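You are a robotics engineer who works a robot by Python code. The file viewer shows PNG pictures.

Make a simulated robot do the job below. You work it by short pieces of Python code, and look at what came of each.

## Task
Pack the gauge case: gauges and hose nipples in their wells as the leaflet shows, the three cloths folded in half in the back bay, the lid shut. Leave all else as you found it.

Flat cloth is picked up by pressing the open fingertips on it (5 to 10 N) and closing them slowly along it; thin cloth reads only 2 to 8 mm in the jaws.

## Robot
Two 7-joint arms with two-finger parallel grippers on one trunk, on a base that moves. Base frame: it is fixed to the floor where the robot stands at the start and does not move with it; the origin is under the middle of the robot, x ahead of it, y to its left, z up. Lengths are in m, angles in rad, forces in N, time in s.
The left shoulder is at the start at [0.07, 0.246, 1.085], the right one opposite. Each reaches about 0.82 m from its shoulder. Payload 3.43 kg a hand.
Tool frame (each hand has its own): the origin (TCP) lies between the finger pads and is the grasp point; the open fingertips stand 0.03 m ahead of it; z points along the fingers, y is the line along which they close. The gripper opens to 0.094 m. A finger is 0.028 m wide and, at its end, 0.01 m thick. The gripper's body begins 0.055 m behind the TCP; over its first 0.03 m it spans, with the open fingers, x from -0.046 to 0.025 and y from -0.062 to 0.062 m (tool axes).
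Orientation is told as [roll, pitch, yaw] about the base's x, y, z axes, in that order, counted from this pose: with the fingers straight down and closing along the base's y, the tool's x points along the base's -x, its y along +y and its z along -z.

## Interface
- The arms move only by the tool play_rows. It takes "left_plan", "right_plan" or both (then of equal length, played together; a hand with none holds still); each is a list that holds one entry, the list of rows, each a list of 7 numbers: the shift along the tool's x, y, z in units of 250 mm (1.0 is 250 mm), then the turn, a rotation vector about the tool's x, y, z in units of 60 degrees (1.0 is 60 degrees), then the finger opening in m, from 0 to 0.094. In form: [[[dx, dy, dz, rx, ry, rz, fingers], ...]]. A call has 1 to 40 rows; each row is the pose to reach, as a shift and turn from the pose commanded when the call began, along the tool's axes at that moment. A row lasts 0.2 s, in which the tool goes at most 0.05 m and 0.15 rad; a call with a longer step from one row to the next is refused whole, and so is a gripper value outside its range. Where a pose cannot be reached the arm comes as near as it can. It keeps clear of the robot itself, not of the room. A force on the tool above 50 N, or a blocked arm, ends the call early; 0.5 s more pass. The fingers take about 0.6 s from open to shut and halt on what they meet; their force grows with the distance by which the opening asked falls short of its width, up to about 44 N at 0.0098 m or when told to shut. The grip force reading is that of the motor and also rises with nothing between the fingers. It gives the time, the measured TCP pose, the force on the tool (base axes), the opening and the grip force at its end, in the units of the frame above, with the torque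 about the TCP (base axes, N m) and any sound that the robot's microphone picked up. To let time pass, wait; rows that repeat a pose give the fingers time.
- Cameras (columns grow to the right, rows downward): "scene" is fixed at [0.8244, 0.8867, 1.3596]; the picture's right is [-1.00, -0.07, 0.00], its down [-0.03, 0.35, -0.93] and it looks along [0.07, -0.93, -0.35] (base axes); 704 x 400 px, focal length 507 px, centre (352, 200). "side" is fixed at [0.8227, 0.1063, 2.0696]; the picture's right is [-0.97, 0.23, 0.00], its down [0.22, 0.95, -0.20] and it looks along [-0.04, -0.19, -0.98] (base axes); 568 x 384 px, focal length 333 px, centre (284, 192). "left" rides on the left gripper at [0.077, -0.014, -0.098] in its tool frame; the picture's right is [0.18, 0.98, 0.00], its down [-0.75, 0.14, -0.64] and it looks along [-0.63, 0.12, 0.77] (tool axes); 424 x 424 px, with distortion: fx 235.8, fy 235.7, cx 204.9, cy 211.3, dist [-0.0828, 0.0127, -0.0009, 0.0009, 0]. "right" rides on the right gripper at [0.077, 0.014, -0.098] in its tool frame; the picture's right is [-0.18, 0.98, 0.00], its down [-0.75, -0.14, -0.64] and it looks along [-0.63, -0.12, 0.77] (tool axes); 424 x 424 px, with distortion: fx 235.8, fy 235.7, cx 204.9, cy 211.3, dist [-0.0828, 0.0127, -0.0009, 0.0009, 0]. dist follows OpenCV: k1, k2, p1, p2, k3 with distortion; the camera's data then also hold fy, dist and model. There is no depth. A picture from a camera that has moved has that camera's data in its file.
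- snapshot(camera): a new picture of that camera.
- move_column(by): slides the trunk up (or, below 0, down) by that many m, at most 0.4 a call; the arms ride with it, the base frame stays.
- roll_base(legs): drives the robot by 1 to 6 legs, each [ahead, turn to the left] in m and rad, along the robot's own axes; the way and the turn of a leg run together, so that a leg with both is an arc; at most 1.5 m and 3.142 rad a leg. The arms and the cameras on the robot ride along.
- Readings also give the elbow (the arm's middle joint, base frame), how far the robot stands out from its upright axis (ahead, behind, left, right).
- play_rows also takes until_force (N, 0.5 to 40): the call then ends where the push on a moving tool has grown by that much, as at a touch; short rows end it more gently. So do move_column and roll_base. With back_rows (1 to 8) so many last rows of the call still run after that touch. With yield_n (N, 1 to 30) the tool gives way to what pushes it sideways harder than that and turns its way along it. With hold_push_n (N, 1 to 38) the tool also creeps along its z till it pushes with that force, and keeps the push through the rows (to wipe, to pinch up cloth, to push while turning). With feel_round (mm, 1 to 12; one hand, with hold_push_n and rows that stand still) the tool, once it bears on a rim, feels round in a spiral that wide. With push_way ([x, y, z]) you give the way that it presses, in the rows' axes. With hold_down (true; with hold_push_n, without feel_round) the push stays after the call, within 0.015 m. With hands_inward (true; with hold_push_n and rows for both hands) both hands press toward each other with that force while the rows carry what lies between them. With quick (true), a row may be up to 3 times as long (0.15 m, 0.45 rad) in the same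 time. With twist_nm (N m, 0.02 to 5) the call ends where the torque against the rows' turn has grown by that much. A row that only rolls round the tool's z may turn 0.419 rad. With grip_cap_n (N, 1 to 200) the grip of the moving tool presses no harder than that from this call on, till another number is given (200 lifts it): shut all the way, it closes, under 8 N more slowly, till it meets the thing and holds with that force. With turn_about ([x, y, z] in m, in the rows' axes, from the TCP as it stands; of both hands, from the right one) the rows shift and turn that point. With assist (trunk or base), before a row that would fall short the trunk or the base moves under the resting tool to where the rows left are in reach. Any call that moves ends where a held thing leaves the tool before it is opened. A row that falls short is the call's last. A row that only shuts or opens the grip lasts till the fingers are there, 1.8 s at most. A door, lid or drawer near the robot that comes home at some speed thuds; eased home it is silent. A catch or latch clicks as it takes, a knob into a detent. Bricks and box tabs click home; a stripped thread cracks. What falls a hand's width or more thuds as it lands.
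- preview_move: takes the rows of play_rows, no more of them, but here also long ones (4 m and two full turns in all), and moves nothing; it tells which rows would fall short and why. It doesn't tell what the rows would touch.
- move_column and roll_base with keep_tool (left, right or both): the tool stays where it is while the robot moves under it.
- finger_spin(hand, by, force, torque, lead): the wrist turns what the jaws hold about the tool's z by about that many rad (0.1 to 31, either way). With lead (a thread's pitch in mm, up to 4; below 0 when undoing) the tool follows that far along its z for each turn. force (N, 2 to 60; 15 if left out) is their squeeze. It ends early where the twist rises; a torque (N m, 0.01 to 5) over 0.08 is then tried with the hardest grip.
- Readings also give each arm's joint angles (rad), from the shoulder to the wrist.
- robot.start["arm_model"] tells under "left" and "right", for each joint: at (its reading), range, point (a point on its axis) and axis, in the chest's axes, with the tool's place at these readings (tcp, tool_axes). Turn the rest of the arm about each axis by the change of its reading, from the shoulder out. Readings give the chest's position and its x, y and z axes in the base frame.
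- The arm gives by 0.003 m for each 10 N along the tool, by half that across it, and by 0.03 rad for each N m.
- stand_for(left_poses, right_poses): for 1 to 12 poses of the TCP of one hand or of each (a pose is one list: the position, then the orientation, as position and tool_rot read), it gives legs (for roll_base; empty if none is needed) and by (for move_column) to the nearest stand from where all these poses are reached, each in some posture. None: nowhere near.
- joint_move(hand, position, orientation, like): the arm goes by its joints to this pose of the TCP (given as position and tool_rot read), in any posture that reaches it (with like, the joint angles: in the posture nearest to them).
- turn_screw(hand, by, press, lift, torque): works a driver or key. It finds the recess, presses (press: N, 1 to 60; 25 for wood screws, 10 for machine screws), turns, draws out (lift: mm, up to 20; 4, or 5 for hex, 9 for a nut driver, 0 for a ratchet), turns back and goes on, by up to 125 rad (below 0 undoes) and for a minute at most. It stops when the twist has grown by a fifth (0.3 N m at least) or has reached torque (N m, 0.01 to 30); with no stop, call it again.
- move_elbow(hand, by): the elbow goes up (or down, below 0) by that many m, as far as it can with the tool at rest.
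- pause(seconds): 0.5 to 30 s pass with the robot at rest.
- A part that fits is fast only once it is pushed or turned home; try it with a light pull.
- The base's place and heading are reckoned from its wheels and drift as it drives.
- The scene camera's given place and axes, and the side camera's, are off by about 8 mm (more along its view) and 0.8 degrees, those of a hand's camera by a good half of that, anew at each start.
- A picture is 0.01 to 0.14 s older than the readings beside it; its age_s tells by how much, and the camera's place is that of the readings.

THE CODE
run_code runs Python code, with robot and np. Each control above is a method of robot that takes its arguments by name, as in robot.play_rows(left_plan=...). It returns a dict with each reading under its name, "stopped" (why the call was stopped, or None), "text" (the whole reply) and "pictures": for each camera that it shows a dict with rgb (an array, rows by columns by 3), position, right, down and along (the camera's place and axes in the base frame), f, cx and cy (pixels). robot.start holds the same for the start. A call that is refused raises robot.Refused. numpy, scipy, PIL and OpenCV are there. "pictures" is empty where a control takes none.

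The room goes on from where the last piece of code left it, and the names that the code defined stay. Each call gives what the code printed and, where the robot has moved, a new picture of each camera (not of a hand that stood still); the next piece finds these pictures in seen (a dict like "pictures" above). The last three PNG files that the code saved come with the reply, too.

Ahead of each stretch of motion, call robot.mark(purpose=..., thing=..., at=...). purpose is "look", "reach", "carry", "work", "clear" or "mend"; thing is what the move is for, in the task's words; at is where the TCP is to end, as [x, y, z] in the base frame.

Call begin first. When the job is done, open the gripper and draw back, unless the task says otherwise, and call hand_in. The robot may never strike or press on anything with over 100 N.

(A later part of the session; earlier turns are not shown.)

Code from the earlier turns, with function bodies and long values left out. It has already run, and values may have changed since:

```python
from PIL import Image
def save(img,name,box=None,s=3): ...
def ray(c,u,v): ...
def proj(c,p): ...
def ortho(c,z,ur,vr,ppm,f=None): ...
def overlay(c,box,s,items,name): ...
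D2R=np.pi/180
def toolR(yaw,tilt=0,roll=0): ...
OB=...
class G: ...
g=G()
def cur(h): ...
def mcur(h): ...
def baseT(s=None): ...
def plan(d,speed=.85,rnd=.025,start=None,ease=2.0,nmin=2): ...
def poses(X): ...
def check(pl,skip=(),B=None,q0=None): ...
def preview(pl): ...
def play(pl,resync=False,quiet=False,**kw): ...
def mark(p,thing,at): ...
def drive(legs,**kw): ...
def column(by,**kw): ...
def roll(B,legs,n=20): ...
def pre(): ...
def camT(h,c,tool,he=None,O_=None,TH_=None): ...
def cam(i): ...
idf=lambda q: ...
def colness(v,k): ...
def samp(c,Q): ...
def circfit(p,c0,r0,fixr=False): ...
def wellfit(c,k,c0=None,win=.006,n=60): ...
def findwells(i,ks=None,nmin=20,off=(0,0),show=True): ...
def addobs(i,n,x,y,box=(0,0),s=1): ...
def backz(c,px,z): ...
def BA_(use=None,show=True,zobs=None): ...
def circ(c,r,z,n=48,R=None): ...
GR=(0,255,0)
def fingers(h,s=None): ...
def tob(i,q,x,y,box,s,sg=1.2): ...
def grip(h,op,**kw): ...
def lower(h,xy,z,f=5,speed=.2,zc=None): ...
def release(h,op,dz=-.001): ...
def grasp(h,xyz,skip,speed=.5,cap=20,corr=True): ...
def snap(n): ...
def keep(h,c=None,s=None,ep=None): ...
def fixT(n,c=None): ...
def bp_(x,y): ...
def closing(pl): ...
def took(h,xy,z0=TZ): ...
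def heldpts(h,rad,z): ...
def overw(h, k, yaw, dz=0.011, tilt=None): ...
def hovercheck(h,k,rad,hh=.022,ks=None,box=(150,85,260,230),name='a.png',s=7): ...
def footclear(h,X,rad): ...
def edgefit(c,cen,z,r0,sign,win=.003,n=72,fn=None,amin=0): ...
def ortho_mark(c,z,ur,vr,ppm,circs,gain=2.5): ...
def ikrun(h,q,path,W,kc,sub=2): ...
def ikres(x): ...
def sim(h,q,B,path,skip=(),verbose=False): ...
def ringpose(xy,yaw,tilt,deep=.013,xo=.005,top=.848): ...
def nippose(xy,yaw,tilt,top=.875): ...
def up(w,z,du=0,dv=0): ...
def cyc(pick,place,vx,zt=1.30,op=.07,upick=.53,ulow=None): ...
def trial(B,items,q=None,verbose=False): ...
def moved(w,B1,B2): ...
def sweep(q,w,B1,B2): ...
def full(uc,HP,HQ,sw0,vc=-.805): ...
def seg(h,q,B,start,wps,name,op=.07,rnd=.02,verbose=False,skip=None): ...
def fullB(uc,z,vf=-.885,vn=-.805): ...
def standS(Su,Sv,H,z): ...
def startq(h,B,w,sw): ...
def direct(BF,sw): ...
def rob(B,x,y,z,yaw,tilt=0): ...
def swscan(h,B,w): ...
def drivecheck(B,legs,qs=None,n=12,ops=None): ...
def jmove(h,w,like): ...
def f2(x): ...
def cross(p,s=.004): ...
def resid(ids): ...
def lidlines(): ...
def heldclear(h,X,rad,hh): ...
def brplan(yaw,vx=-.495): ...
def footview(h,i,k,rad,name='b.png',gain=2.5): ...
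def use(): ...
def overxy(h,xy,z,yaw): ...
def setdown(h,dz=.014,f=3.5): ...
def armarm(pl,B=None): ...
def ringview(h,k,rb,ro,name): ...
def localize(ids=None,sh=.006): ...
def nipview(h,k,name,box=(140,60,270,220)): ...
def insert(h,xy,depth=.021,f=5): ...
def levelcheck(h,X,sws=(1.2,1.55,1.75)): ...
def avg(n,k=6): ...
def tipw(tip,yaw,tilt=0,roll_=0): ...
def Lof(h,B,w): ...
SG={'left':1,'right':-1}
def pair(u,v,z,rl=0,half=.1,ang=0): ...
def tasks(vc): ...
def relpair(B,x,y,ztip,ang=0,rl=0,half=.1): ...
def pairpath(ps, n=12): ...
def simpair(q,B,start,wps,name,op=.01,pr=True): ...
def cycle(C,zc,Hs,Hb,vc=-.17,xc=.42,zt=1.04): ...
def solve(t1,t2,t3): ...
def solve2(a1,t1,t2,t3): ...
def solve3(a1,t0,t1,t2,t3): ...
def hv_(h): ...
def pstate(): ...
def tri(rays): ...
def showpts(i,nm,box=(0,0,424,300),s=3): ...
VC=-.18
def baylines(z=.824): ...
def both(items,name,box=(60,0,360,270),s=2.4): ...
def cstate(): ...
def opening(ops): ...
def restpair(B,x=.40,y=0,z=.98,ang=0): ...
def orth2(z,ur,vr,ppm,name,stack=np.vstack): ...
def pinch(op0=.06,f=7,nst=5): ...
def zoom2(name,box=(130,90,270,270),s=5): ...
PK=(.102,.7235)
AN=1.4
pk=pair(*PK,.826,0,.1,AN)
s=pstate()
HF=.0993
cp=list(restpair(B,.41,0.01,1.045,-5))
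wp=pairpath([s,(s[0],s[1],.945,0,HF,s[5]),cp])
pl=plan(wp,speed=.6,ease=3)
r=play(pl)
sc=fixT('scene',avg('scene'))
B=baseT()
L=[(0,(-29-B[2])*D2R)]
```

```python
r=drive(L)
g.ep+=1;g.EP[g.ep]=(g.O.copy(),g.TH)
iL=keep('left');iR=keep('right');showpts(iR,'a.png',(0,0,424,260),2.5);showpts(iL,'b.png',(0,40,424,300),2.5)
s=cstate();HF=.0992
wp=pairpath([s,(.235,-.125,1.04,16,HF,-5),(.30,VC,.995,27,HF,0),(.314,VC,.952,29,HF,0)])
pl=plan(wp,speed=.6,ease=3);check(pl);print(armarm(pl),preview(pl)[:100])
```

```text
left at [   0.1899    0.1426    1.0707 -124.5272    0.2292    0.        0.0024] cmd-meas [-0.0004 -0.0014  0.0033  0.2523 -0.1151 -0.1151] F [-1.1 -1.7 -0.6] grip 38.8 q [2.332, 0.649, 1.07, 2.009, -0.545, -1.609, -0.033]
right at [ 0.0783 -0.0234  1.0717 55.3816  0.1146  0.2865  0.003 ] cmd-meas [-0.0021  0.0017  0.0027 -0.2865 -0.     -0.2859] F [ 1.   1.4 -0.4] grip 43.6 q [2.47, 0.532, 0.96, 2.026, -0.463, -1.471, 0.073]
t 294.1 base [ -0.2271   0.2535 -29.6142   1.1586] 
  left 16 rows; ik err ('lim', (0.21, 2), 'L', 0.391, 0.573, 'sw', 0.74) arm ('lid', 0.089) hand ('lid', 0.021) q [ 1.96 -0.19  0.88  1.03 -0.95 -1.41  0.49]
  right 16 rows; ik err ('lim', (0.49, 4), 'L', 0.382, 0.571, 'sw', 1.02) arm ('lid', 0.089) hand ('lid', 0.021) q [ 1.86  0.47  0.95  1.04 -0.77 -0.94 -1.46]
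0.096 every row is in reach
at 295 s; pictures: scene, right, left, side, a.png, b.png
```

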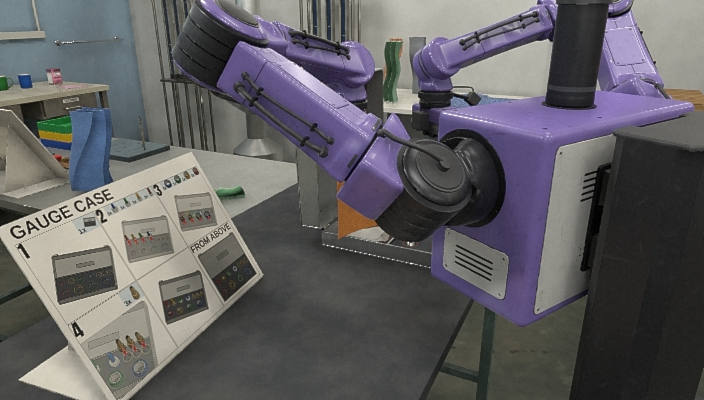

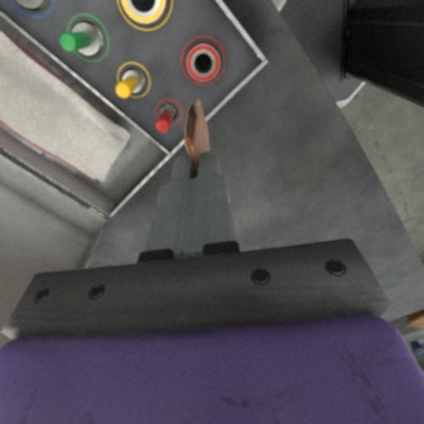

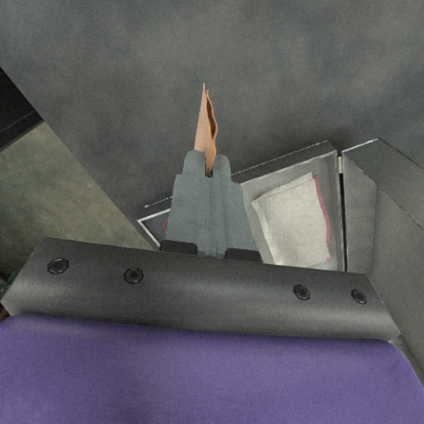

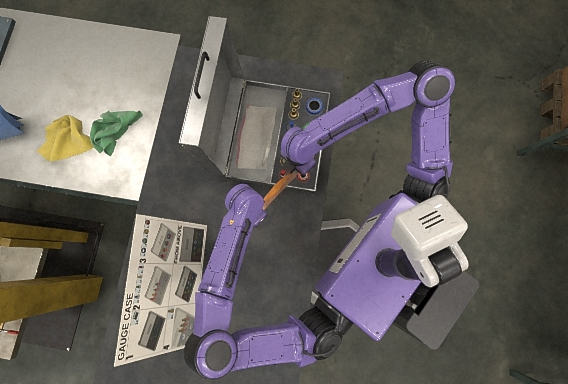

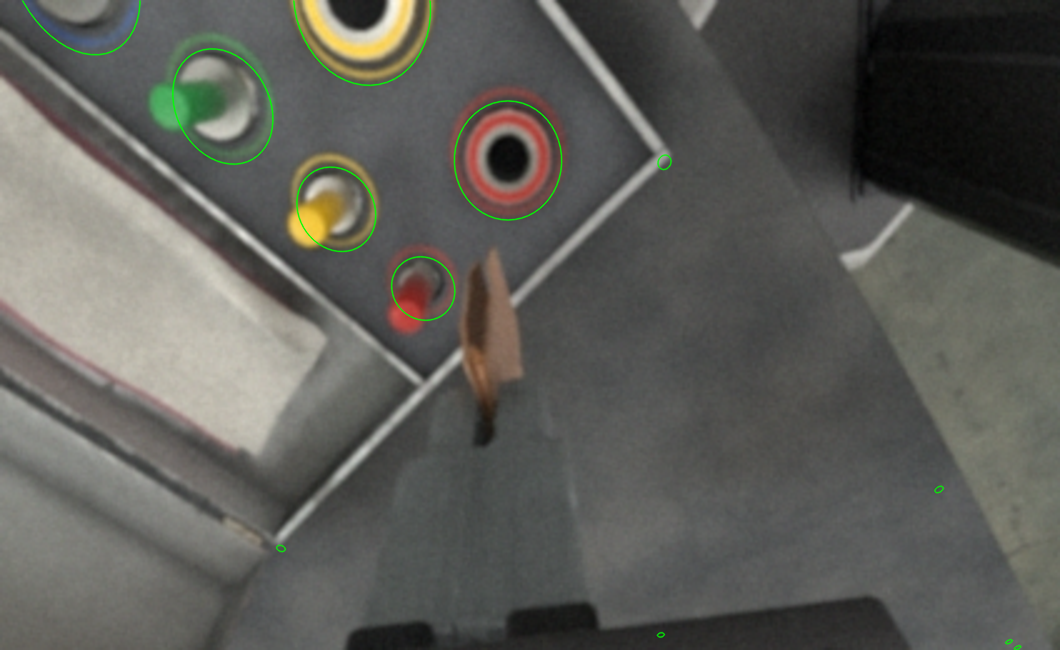

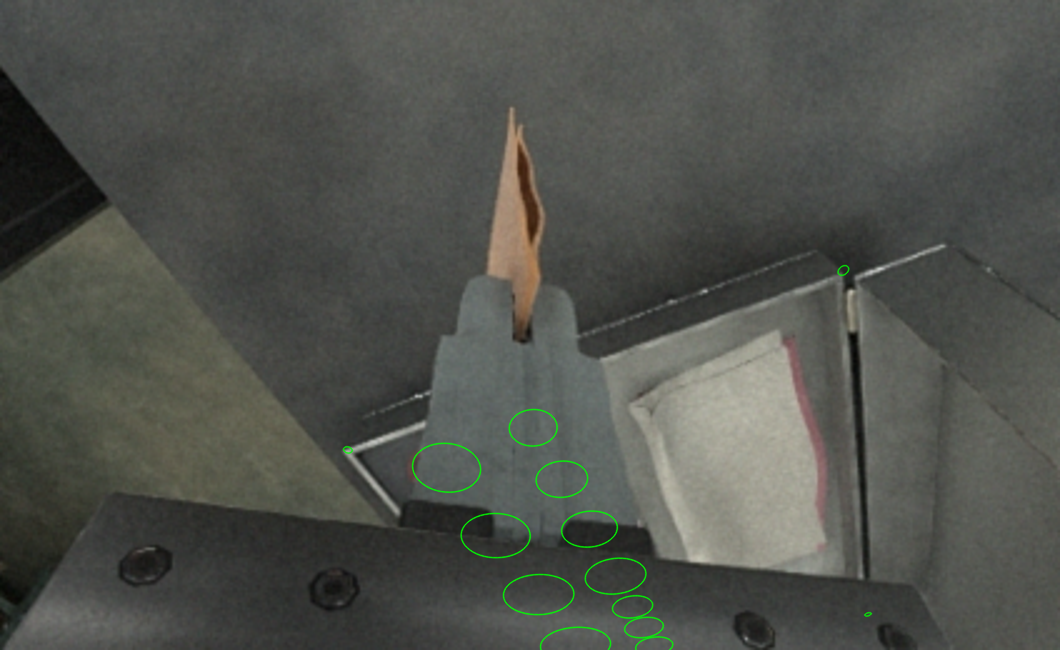

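```python
addobs(iR,'case near-left top',666,153,(0,0),2.5);addobs(iR,'case far-left top',277,542,(0,0),2.5)
addobs(iL,'case near-left top',346,451,(0,40),2.5);addobs(iL,'case far-left top',843,275,(0,40),2.5)
localize(sh=.01)
s=cstate()
wp=pairpath([s,(.235,-.125,1.04,16,HF,-5),(.30,VC,.995,27,HF,0),(.314,VC,.952,29,HF,0)])
pl=plan(wp,speed=.6,ease=3);check(pl)
r=play(pl)
iL=keep('left');iR=keep('right');print(pstate())
both(baylines(.844),'a.png')
```

```text
localize [-0.0014 -0.0007 -0.004 ] 0.73 [ -0.2261   0.2547 -29.3843   1.1586]
  left 16 rows; ik err ('lim', (0.2, 2), 'L', 0.391, 0.574, 'sw', 0.74) arm ('lid', 0.089) hand ('lid', 0.021) q [ 1.95 -0.2   0.89  1.02 -0.94 -1.41  0.48]
  right 16 rows; ik err ('lim', (0.49, 4), 'L', 0.382, 0.57, 'sw', 1.02) arm ('lid', 0.089) hand ('lid', 0.021) q [ 1.87  0.49  0.94  1.05 -0.78 -0.93 -1.46]
left at [  0.2987  -0.0801   0.9759 -90.2064   0.2292  28.7052   0.0024] cmd-meas [ 0.0007 -0.0007  0.0023  0.2064 -0.2292  0.2948] F [-1.3  0.9  0.4] grip 38.6 q [1.991, -0.236, 0.81, 1.026, -0.873, -1.347, 0.449]
right at [  0.3025  -0.2793   0.9736  90.2753   0.1146 -28.476    0.003 ] cmd-meas [-0.003   0.0001  0.0046 -0.2753 -0.1146 -0.524 ] F [-0.1  2.4 -0.8] grip 42.7 q [1.742, 0.524, 1.175, 1.019, -0.949, -1.045, -1.386]
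t 298.4 base [ -0.226    0.2549 -29.3191   1.159 ] {"left joints allow a turn about the tool's z of": [3.491, -1.571], "right joints allow a turn about the tool's z of": [5.061, -1.571]}
[ 0.3149 -0.1797  0.9484 28.5906  0.0995  1.049 ]
at 299 s; pictures: scene, right, left, side, a.png
```

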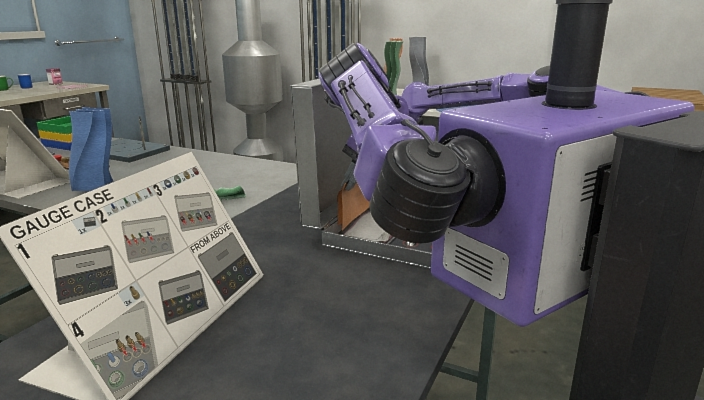

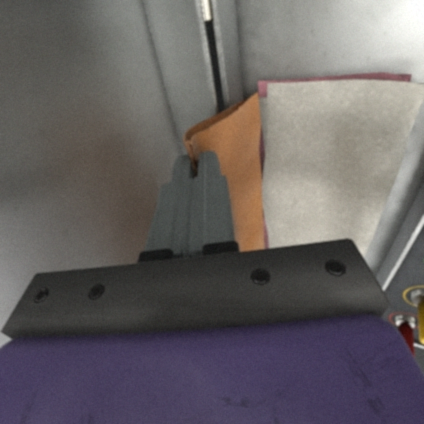

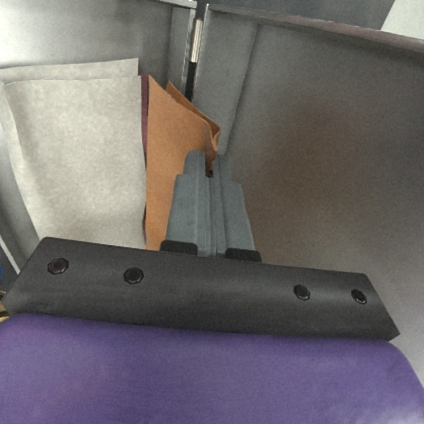

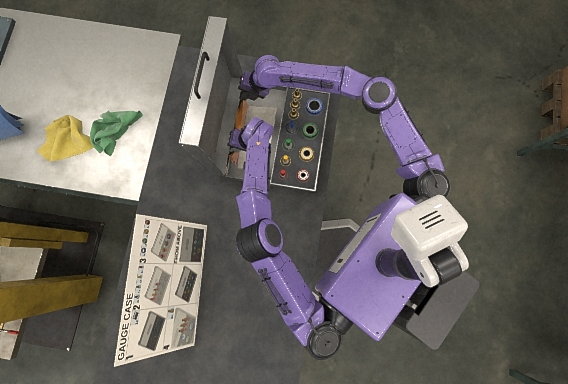

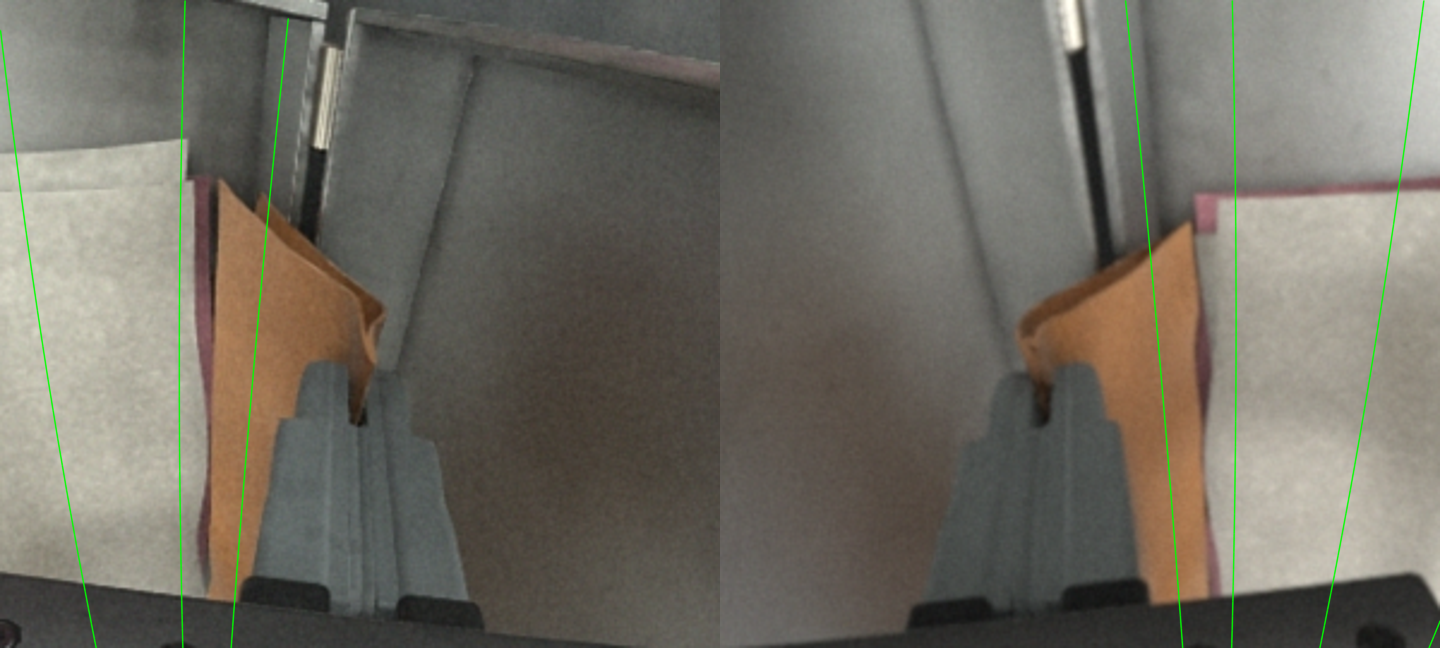

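```python
wp=pairpath([cstate(),(.310,VC,.939,29,HF,-.8),(.295,VC,.925,28,HF,-.8),(.258,VC,.896,24,HF,-.8),(.212,VC,.862,16,HF,-.8)])
pl=plan(wp,speed=.3,rnd=.006,ease=2);check(pl);print(preview(pl)[:100])
mark('carry','orange cloth',wp['right'][-1])
r=play(pl)
iL=keep('left');iR=keep('right');print(pstate())
both(baylines(.836),'a.png')
```

```text
left 11 rows; ik err ('lim', (0.16, 2), 'L', 0.559, 0.574, 'sw', 0.84) arm ('lid', 0.09) hand ('lid', 0.022) q [ 1.83 -0.23  0.92  1.13 -0.91 -1.32  0.57]
  right 11 rows; ik err ('lim', (0.95, 2), 'L', 0.527, 0.568, 'sw', 1.02) arm ('lid', 0.09) hand ('lid', 0.022) q [ 1.85  0.66  0.87  1.34 -0.94 -0.99 -1.29]
every row is in reach
left at [  0.2046  -0.0799   0.8884 -91.1231   0.2865  16.272    0.0024] cmd-meas [ 0.0005 -0.0008  0.0024  0.3231 -0.2865 -0.272 ] F [-0.6 -0.5 -0.1] grip 38.7 q [1.89, -0.269, 0.838, 1.15, -0.843, -1.243, 0.525]
right at [  0.2049  -0.2795   0.8869  89.4159   0.2292 -15.8709   0.003 ] cmd-meas [-0.0025  0.0004  0.0039 -0.2159 -0.2292 -0.1291] F [ 0.3  1.5 -0.3] grip 43.2 q [1.749, 0.702, 1.023, 1.316, -1.03, -1.073, -1.251]
t 302.0 base [ -0.2261   0.2548 -29.3191   1.1587] {"left joints allow a turn about the tool's z of": [3.665, -1.222], "right joints allow a turn about the tool's z of": [5.411, -1.745]}
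[ 0.213  -0.1798  0.8588 16.0715  0.0996  0.0269]
at 302 s; pictures: scene, right, left, side, a.png
```

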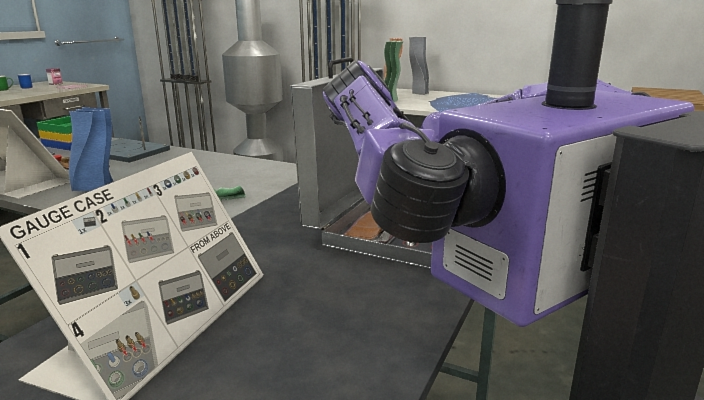

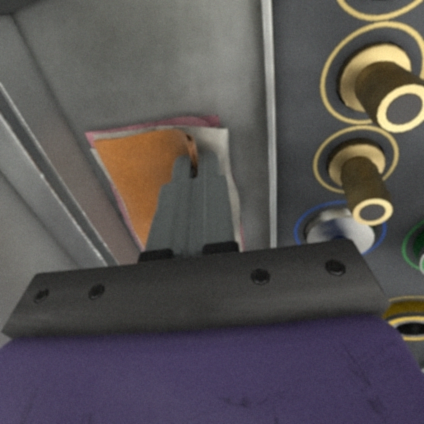

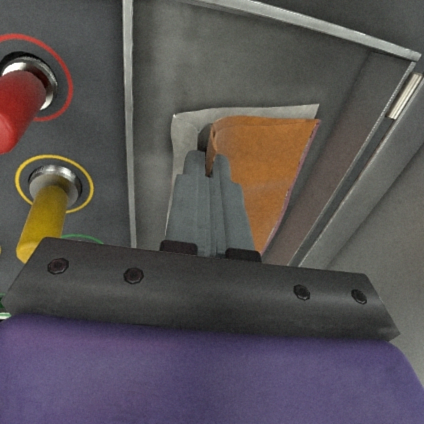

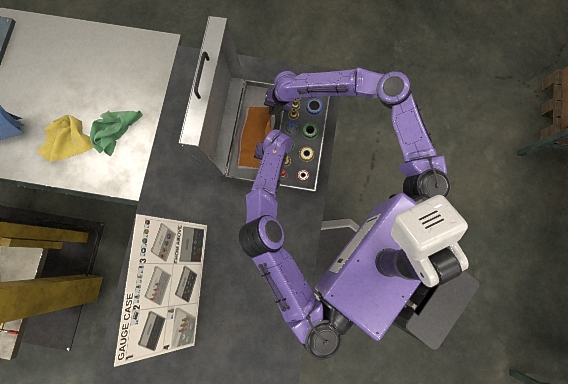

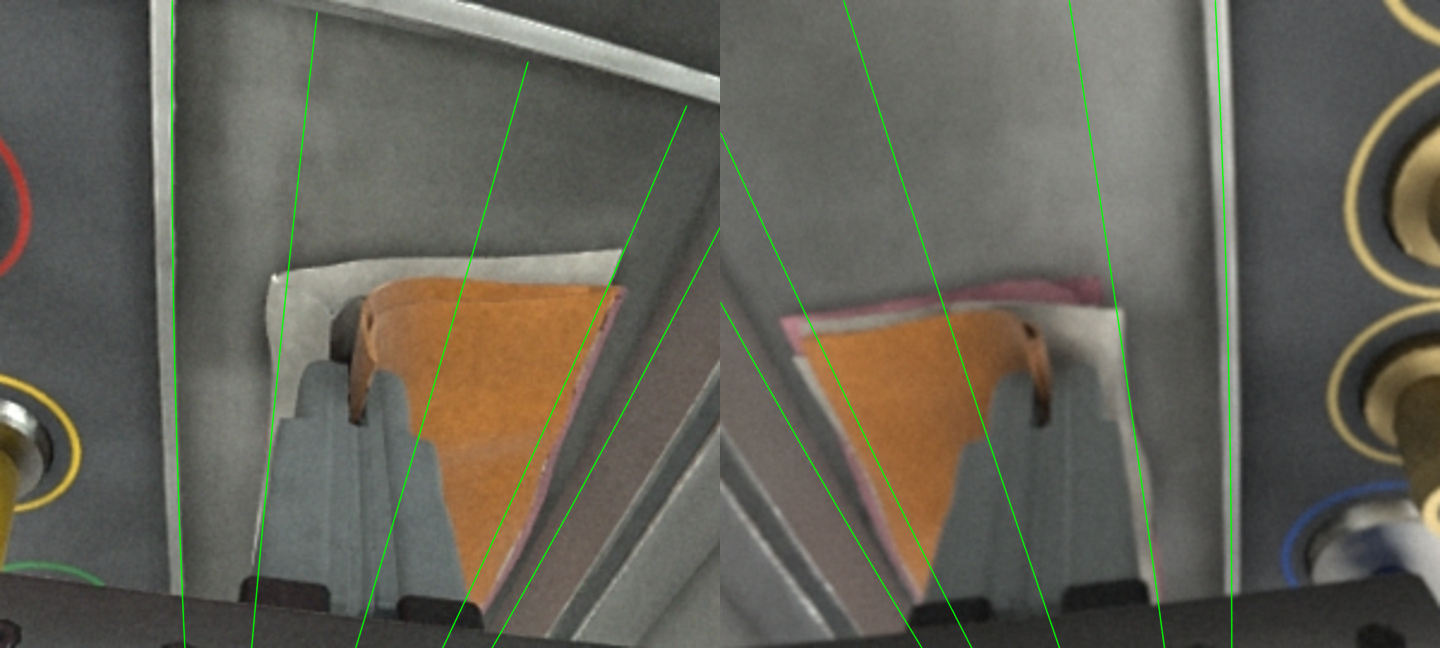

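```python
mark('clear','orange cloth',pair(.205,VC,.93,8)['right'])
r=play(opening([.022,.046]))
iL=keep('left');iR=keep('right')
both(baylines(.838),'a.png')
sd=fixT('side',avg('side'));sc=fixT('scene',avg('scene'))
save(sc['rgb'],'b.png',(280,45,400,125),10);save(sd['rgb'],'c.png',(170,10,250,155),7)
```

```text
left at [  0.2043  -0.0793   0.8878 -91.1231   0.2292  16.272    0.0464] cmd-meas [ 0.0008 -0.0014  0.003   0.3231 -0.2292 -0.272 ] F [-0.5  0.8 -0.1] grip 0.1 q [1.892, -0.269, 0.838, 1.154, -0.845, -1.239, 0.527]
right at [  0.2044  -0.2792   0.8864  89.4159   0.2865 -15.8709   0.046 ] cmd-meas [-0.002   0.0001  0.0044 -0.2159 -0.2865 -0.1291] F [ 0.1  0.  -0.5] grip 0.0 q [1.749, 0.702, 1.021, 1.318, -1.03, -1.072, -1.251]
t 302.9 base [ -0.2261   0.2549 -29.3191   1.1587] {'left_mean force': [-0.31, 0.69, -0.13], 'right_mean force': [0.5, 0.55, -0.47], "left joints allow a turn about the tool's z of": [3.665, -1.222], "right joints allow a turn about the tool's z of": [5.411, -1.745]}
at 303 s; pictures: scene, right, left, side, a.png, b.png, c.png
```

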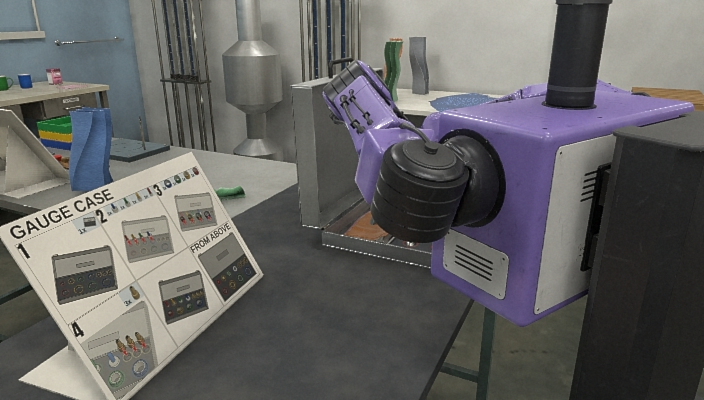

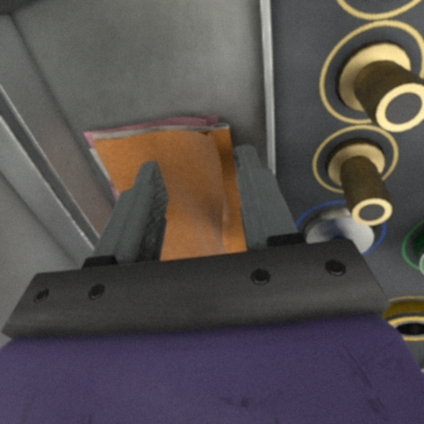

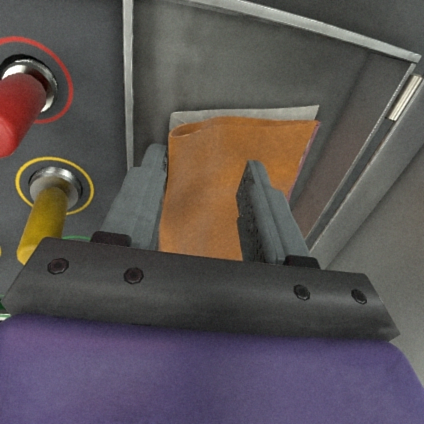

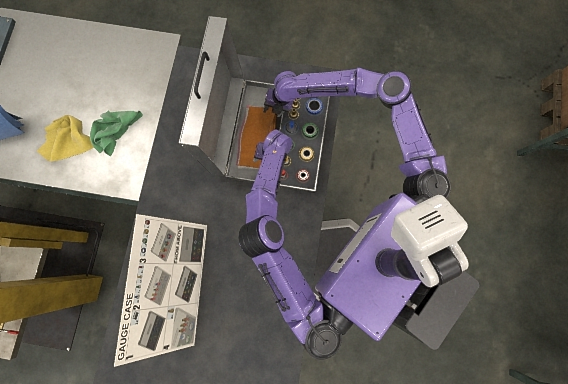

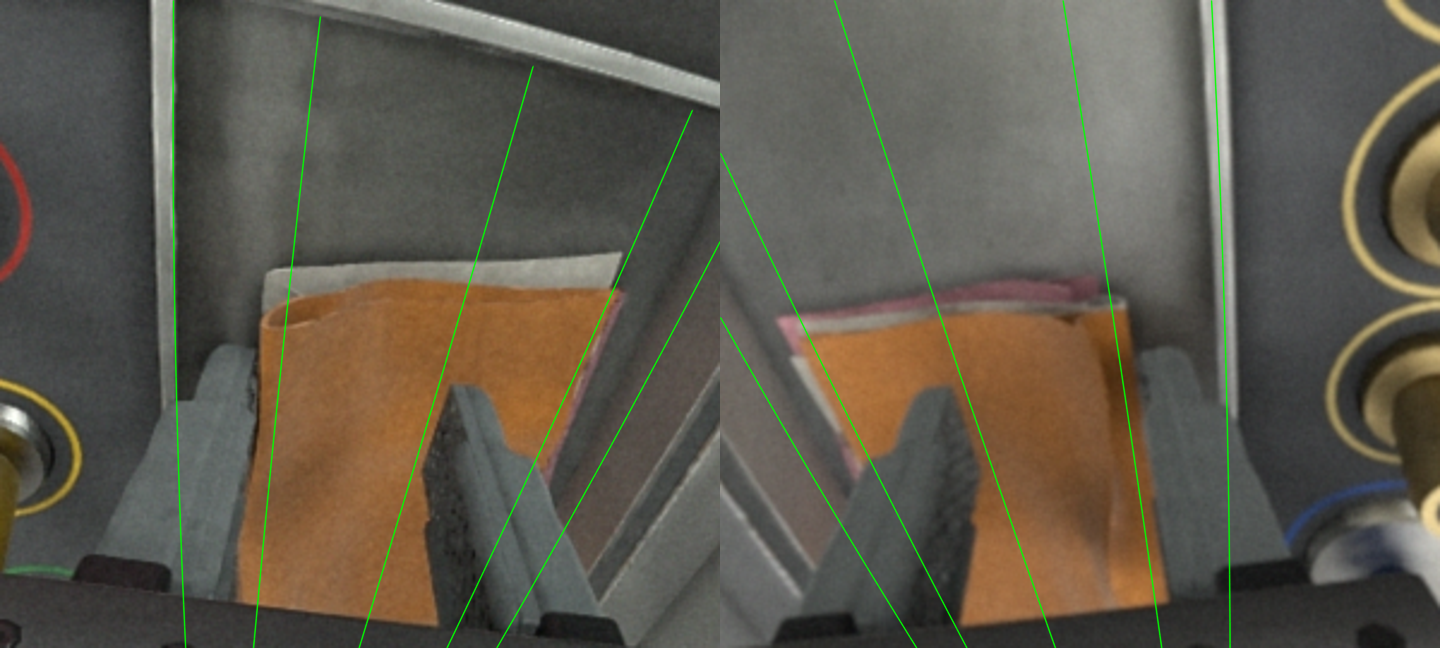

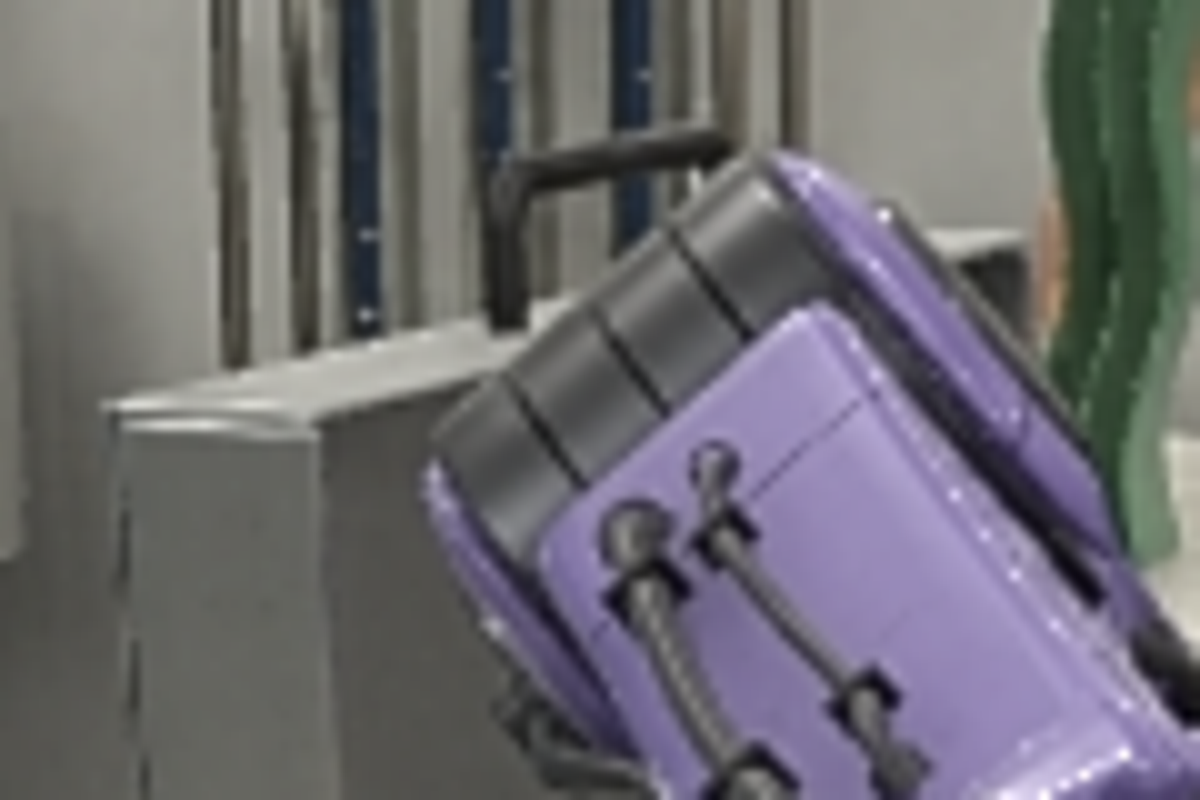

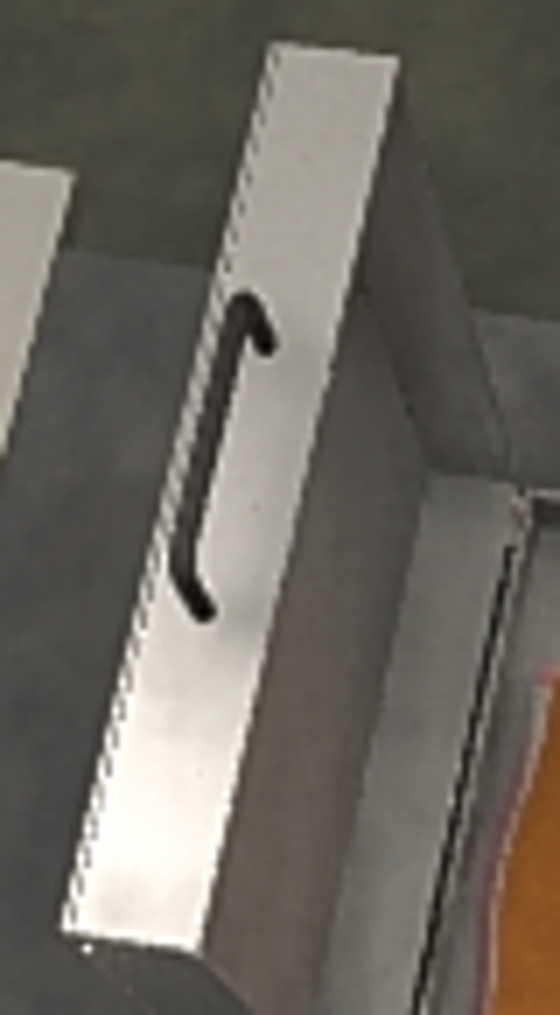

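```python
ids=[i for i,p in enumerate(g.pics) if p['ep']==g.ep and p['h']=='left'];print(ids)
ims=[];boxes={}
for i in ids:
    c=cam(i);p=proj(c,np.array([.341,-.02,.859]));b=(int(p[0]-30),int(p[1]-40),int(p[0]+30),int(p[1]+40));boxes[i]=b
    overlay(c,b,6,[(np.array([[.341,0,.859],[.341,-.05,.859]]),GR,False)],'t.png');ims.append(np.array(Image.open('t.png')))
print(boxes);Image.fromarray(np.hstack(ims)).save('a.png')
import os;os.remove('t.png')
# handle ends from the two fixed cameras
for nm,a_,b_ in [('left end',(280+51.0-.5,45+17.8-.5),(170+183/7-.5,10+566/7-.5)),('right end',(280+71.0-.5,45+14.2-.5),(170+243/7-.5,10+303/7-.5)),('left foot',(280+51-.5,45+32.5-.5),(170+205/7-.5,10+613/7-.5))]:
    print(nm,tri([ray(sc,*a_),ray(sd,*b_)]))
print('lid top',tri([ray(sc,280+32-.5,45+42.5-.5),ray(sd,170+200/7-.5,10+950/7-.5)]),g.PT['lid top'])
```

```text
[86, 88, 90, 92]
{86: (308, 123, 368, 203), 88: (163, 1, 223, 81), 90: (367, 56, 427, 136), 92: (367, 57, 427, 137)}
left end (array([ 0.3839, -0.1362,  1.2379]), [0.0003, 0.0003])
right end (array([ 0.3857, -0.2501,  1.2373]), [0.0013, 0.0013])
left foot (array([ 0.3834, -0.1341,  1.2034]), [0.0002, 0.0002])
lid top (array([0.3567, 0.0028, 1.1982]), [0.0002, 0.0002]) [0.3583 0.0037 1.1992]
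at 303 s; pictures: a.png
```

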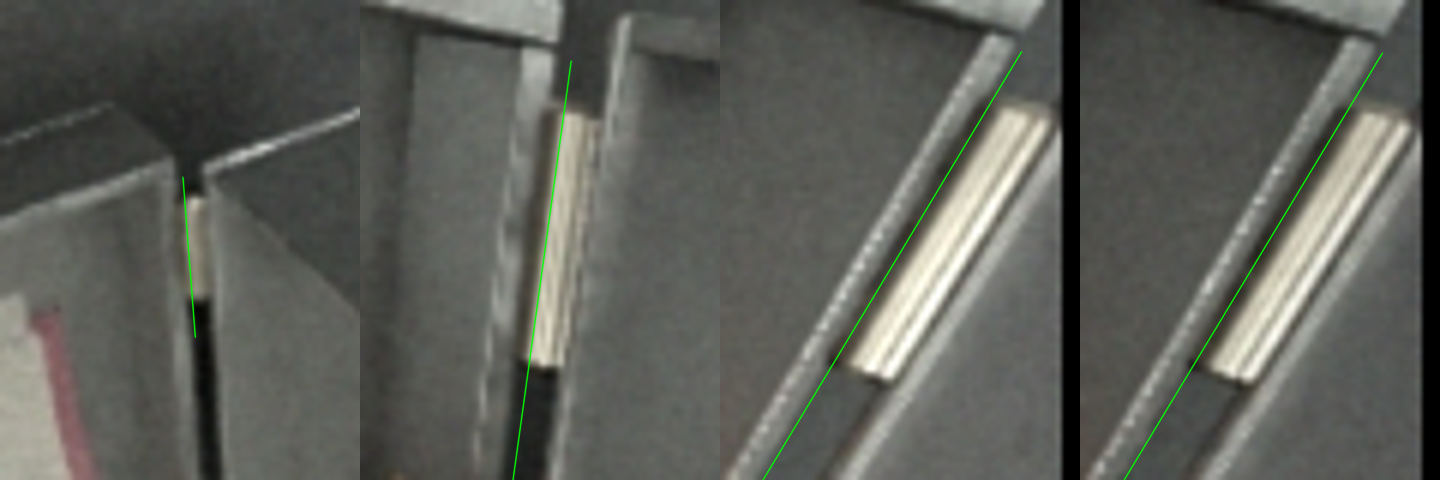

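```python
def R_(i,x,y): b=boxes[i];return ray(cam(i),b[0]+x/6-.5,b[1]+y/6-.5)
print(tri([R_(86,196,200),R_(88,575-360,112),R_(90,1023-720,115)]))
print(tri([R_(86,201,298),R_(88,543-360,365),R_(90,873-720,372)]))
print('case corner',tri([R_(86,172,160),R_(88,558-360,42)]),'lid corner',tri([R_(86,205,165),R_(88,620-360,15)]))
HG=np.array([.343,.859]);BAR=np.array([.3845,1.2375])
rad=np.linalg.norm(BAR-HG);a0=np.degrees(np.arctan2(BAR[1]-HG[1],HG[0]-BAR[0]));print(rad,a0)
def barw(al,th,v,dep=.018,tw=0):
    p=np.array([HG[0]-rad*np.cos(al*D2R),v,HG[1]+rad*np.sin(al*D2R)]);R=toolR(90,0,-th)
    return list(np.r_[p-dep*R[:,2],90,0,-th])
B=baseT();q0=np.array(g.st['right_joint angles']);st=cur('right')
OB0=dict(OB)
def lidsim(B,v,ths,verbose=False):
    th=lambda al:np.interp(al,[3,20,45,70,a0],ths)
    W0=barw(a0,ths[-1],v);R=toolR(*W0[3:6]);pre=list(np.r_[np.array(W0[:3])-.05*R[:,2],W0[3:6]])
    X=plan({'right':[[.2,-.28,.96,90,0,-15],[.22,v-.02,1.2,90,0,-40],pre,W0]},start={'right':np.r_[st[:6],.034]})['right']
    Q,e,wa,wh=sim('right',q0,B,poses(X),('handle',));o=['app',e,wa,wh]
    X2=np.array([barw(al,th(al),v)+[.011] for al in np.linspace(a0,3,25)])
    for k in('lid','handle'): OB.pop(k)
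    Q2,e,wa,wh=sim('right',Q[-1],B,poses(X2),(),verbose);OB.update(OB0)
    print(B[2:].round(2),v,ths,o[1],o[2],o[3],'| arc',e,'min|q6|',np.abs(np.array(Q2)[:,5]).min().round(2),'dq',np.abs(np.diff(Q2,axis=0)).max().round(2))
for zc in(1.159,1.25):
  for ths in([45,45,45,45,50],[35,30,35,45,52],[60,55,50,50,52]):
    B2=B.copy();B2[3]=zc;lidsim(B2,-.222,ths)
```

```text
(array([ 0.3416, -0.0053,  0.8626]), [0.0007, 0.0008, 0.0001])
(array([ 0.3407, -0.0332,  0.8644]), [0.0005, 0.0003, 0.0003])
case corner (array([0.3413, 0.0017, 0.8537]), [0.0003, 0.0003]) lid corner (array([0.3438, 0.0053, 0.865 ]), [0.0003, 0.0003])
0.3807683022521702 96.25710627701211
[-29.32   1.16] -0.222 [45, 45, 45, 45, 50] ('lim', (0.72, 2), 'L', 0.492, 0.598, 'sw', 1.21) ('handle', 0.126) ('lid', 0.009) | arc ('lim', (0.03, 4), 'L', 0.26, 0.598, 'sw', 1.87) min|q6| 0.92 dq 0.18
[-29.32   1.16] -0.222 [35, 30, 35, 45, 52] ('lim', (0.75, 2), 'L', 0.492, 0.592, 'sw', 1.22) ('handle', 0.126) ('lid', 0.009) | arc ('lim', (0.08, 4), 'L', 0.274, 0.592, 'sw', 1.82) min|q6| 1.0 dq 0.16
[-29.32   1.16] -0.222 [60, 55, 50, 50, 52] ('lim', (0.75, 2), 'L', 0.492, 0.592, 'sw', 1.22) ('handle', 0.126) ('lid', 0.009) | arc ('lim', (0.01, 4), 'L', 0.254, 0.592, 'sw', 1.85) min|q6| 0.58 dq 0.18
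[-29.32   1.25] -0.222 [45, 45, 45, 45, 50] ('lim', (0.82, 2), 'L', 0.47, 0.572, 'sw', 1.15) ('handle', 0.126) ('lid', 0.009) | arc ('lim', (0.09, 4), 'L', 0.278, 0.572, 'sw', 1.63) min|q6| 0.52 dq 0.15
[-29.32   1.25] -0.222 [35, 30, 35, 45, 52] ('lim', (0.83, 1), 'L', 0.47, 0.567, 'sw', 1.15) ('handle', 0.126) ('lid', 0.009) | arc ('lim', (0.14, 4), 'L', 0.293, 0.567, 'sw', 1.57) min|q6| 0.72 dq 0.14
[-29.32   1.25] -0.222 [60, 55, 50, 50, 52] ('lim', (0.83, 1), 'L', 0.47, 0.567, 'sw', 1.15) ('handle', 0.126) ('lid', 0.009) | arc ('lim', (0.08, 4), 'L', 0.275, 0.567, 'sw', 1.61) min|q6| 0.22 dq 0.31
at 303 s; pictures: none, as the robot has not moved
```

```python
HG=np.array([.3425,.860]);rad=np.linalg.norm(BAR-HG);a0=np.degrees(np.arctan2(BAR[1]-HG[1],HG[0]-BAR[0]));print(rad,a0)
mark('clear','orange cloth',np.array(cur('right')[:3])+[0,0,.088])
r=column(1.247-baseT()[3])
iL=keep('left');iR=keep('right');both(baylines(.84),'a.png')
B=baseT();VH=-.218
W0=barw(a0,52,VH,.016);R=toolR(*W0[3:6]);pre=list(np.r_[np.array(W0[:3])-.045*R[:,2],W0[3:6]])
LP=rob(B,.38,.20,1.10,-90);sl=cur('left')
pl=plan({'right':[[.19,-.27,1.06,90,0,-24,.04],[.22,VH-.02,1.22,90,0,-44,.034],pre+[.032]],
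         'left':[[.19,-.04,1.04,-95,0,10,.046],[.19,.12,1.09,-108,0,3,.046],LP+[.046]]},rnd=.03)
check(pl);print(armarm(pl),preview(pl)[:100],np.round(pre,3),np.round(LP,3))
```

```text
0.37982923794779155 96.34852083140336
left at [  0.2046  -0.0802   0.9757 -91.1231   0.1719  16.2147   0.0464] cmd-meas [ 0.0008 -0.0014  0.003   0.3231 -0.1719 -0.2147] F [-0.6  0.8 -0.3] grip 0.0 q [1.88, -0.264, 0.85, 1.148, -0.857, -1.251, 0.532]
right at [  0.205   -0.2798   0.9742  89.4159   0.2865 -15.8136   0.046 ] cmd-meas [-0.002   0.0001  0.0044 -0.2159 -0.2865 -0.1864] F [-0.1  0.4 -0.8] grip 0.1 q [1.742, 0.703, 1.031, 1.314, -1.033, -1.077, -1.251]
t 304.8 base [ -0.2258   0.2546 -29.3191   1.2473] 
  right 11 rows; ik err ('lim', (0.83, 4), 'L', 0.462, 0.542, 'sw', 1.23) arm ('lid', 0.158) hand ('handle', 0.027) q [ 2.08  0.57  1.18  1.25 -1.04 -0.83 -1.21]
  left 11 rows; ik err ('lim', (0.17, 2), 'L', 0.317, 0.553, 'sw', 1.26) arm ('lid', 0.147) hand ('yp_', 0.063) q [ 2.28  1.04  0.97  2.28 -0.79 -1.65  0.04]
0.103 every row is in reach [  0.336  -0.218   1.275  90.      0.    -52.   ] [   0.203    0.243    1.1   -119.319    0.       0.   ]
at 305 s; pictures: scene, right, left, side, a.png
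```

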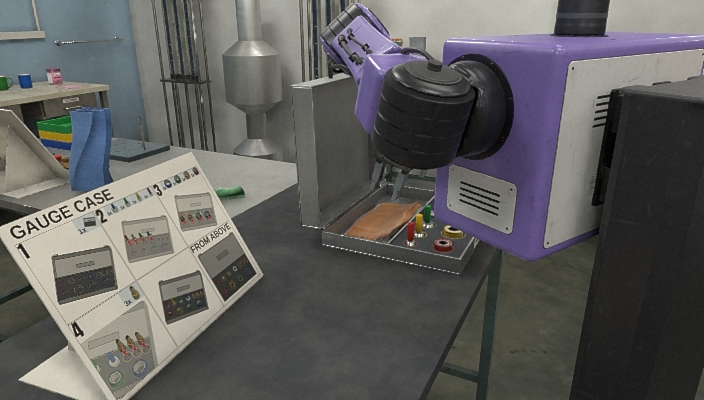

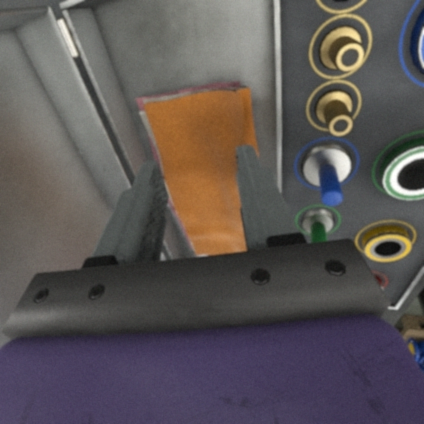

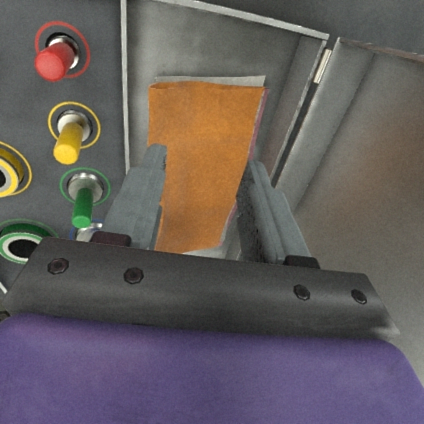

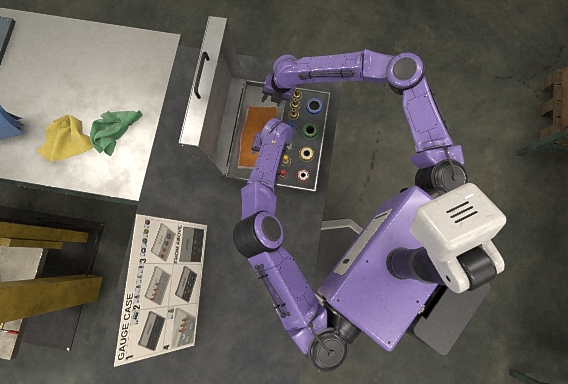

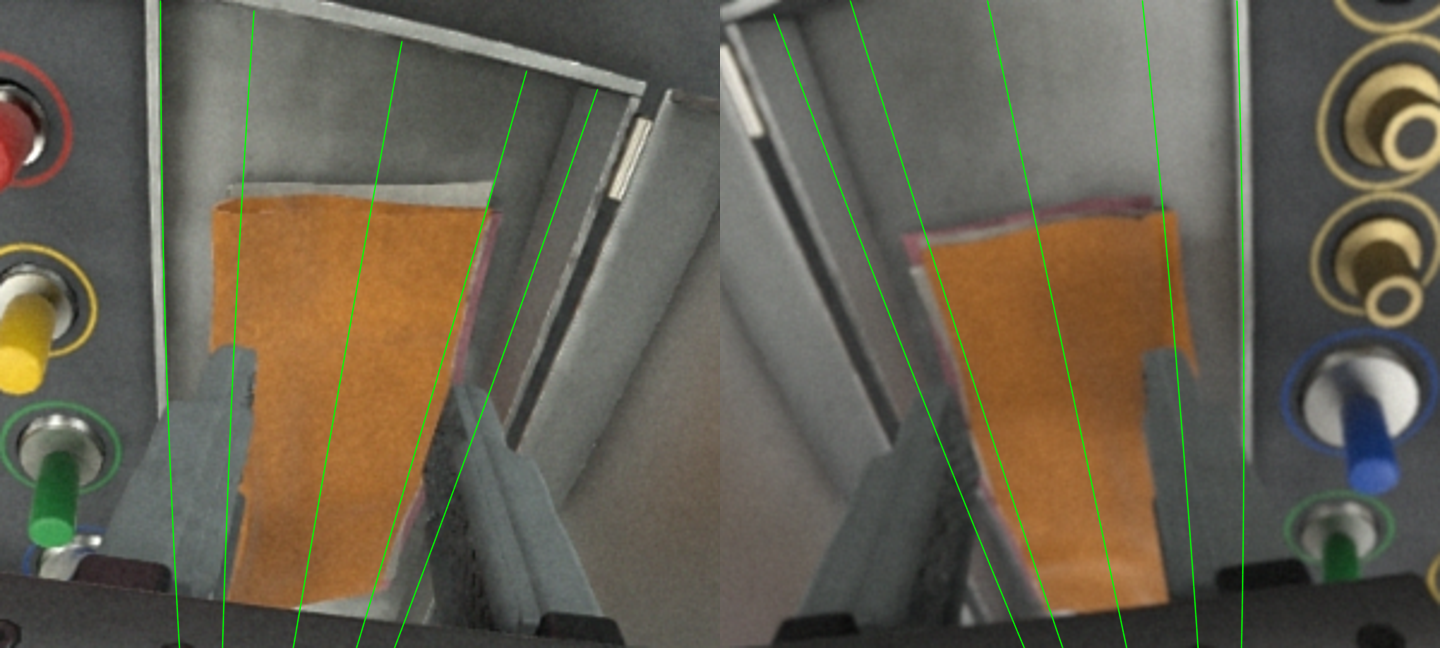

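```python
LP=[.19,.18,1.07,-108,0,0]
pl=plan({'right':[[.20,-.27,1.06,90,0,-24,.04],[.23,VH-.02,1.22,90,0,-44,.034],pre+[.032]],
         'left':[[.195,-.03,1.02,-94,0,11,.046],[.19,.11,1.06,-103,0,3,.046],LP+[.046]]},rnd=.03,speed=.75)
check(pl);print(armarm(pl),preview(pl)[:100])
mark('reach','lid',W0)
r=play(pl)
iR=keep('right');c=cam(iR)
def barlines(al=None,dr=.0055):
    p=BAR if al is None else HG+rad*np.array([-np.cos(al*D2R),np.sin(al*D2R)])
    t=np.linspace(0,2*np.pi,20);out=[(np.array([[p[0],v,p[1]] for v in np.linspace(-.25,-.136,10)]),GR,False)]
    for v in(-.25,-.136,VH): out.append((np.c_[p[0]+dr*np.cos(t),np.full(20,v),p[1]+dr*np.sin(t)],GR,True))
    return out
overlay(c,(100,20,320,260),4,barlines(),'a.png')
sd=fixT('side',avg('side'));sc=fixT('scene',avg('scene'));ur,vr=(-.03,.40),(-.42,.04)
Image.fromarray(ortho(sd,.845,ur,vr,2000,idf)).save('b.png');save(sc['rgb'],'c.png',(280,30,500,280),4)
```

```text
right 12 rows; ik err ('lim', (0.85, 1), 'L', 0.47, 0.542, 'sw', 1.22) arm ('lid', 0.157) hand ('handle', 0.026) q [ 2.09  0.56  1.17  1.25 -1.03 -0.83 -1.21]
  left 12 rows; ik err ('lim', (0.17, 2), 'L', 0.347, 0.553, 'sw', 1.07) arm ('lid', 0.142) hand ('yp_', 0.061) q [ 2.24  0.73  0.92  2.17 -0.84 -1.4   0.24]
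0.103 every row is in reach
right at [  0.3393  -0.218    1.2713  90.5045   0.1146 -51.6235   0.033 ] cmd-meas [-0.0028 -0.      0.0038 -0.5045 -0.1146 -0.3765] F [-0.2  1.8 -1.9] grip 0.1 q [2.014, 0.569, 1.276, 1.223, -1.08, -0.885, -1.201]
left at [   0.1897    0.182     1.0673 -108.3118    0.2292    0.4011    0.0464] cmd-meas [ 0.0003 -0.002   0.0027  0.3118 -0.2292 -0.4011] F [ 0.1 -0.2 -0.5] grip 0.0 q [2.33, 0.682, 0.824, 2.18, -0.826, -1.295, 0.169]
t 307.7 base [ -0.2263   0.2547 -29.3191   1.2476] {"left joints allow a turn about the tool's z of": [3.491, -4.189], "right joints allow a turn about the tool's z of": [5.411, -1.92]}
at 308 s; pictures: scene, right, left, side, a.png, b.png, c.png
```

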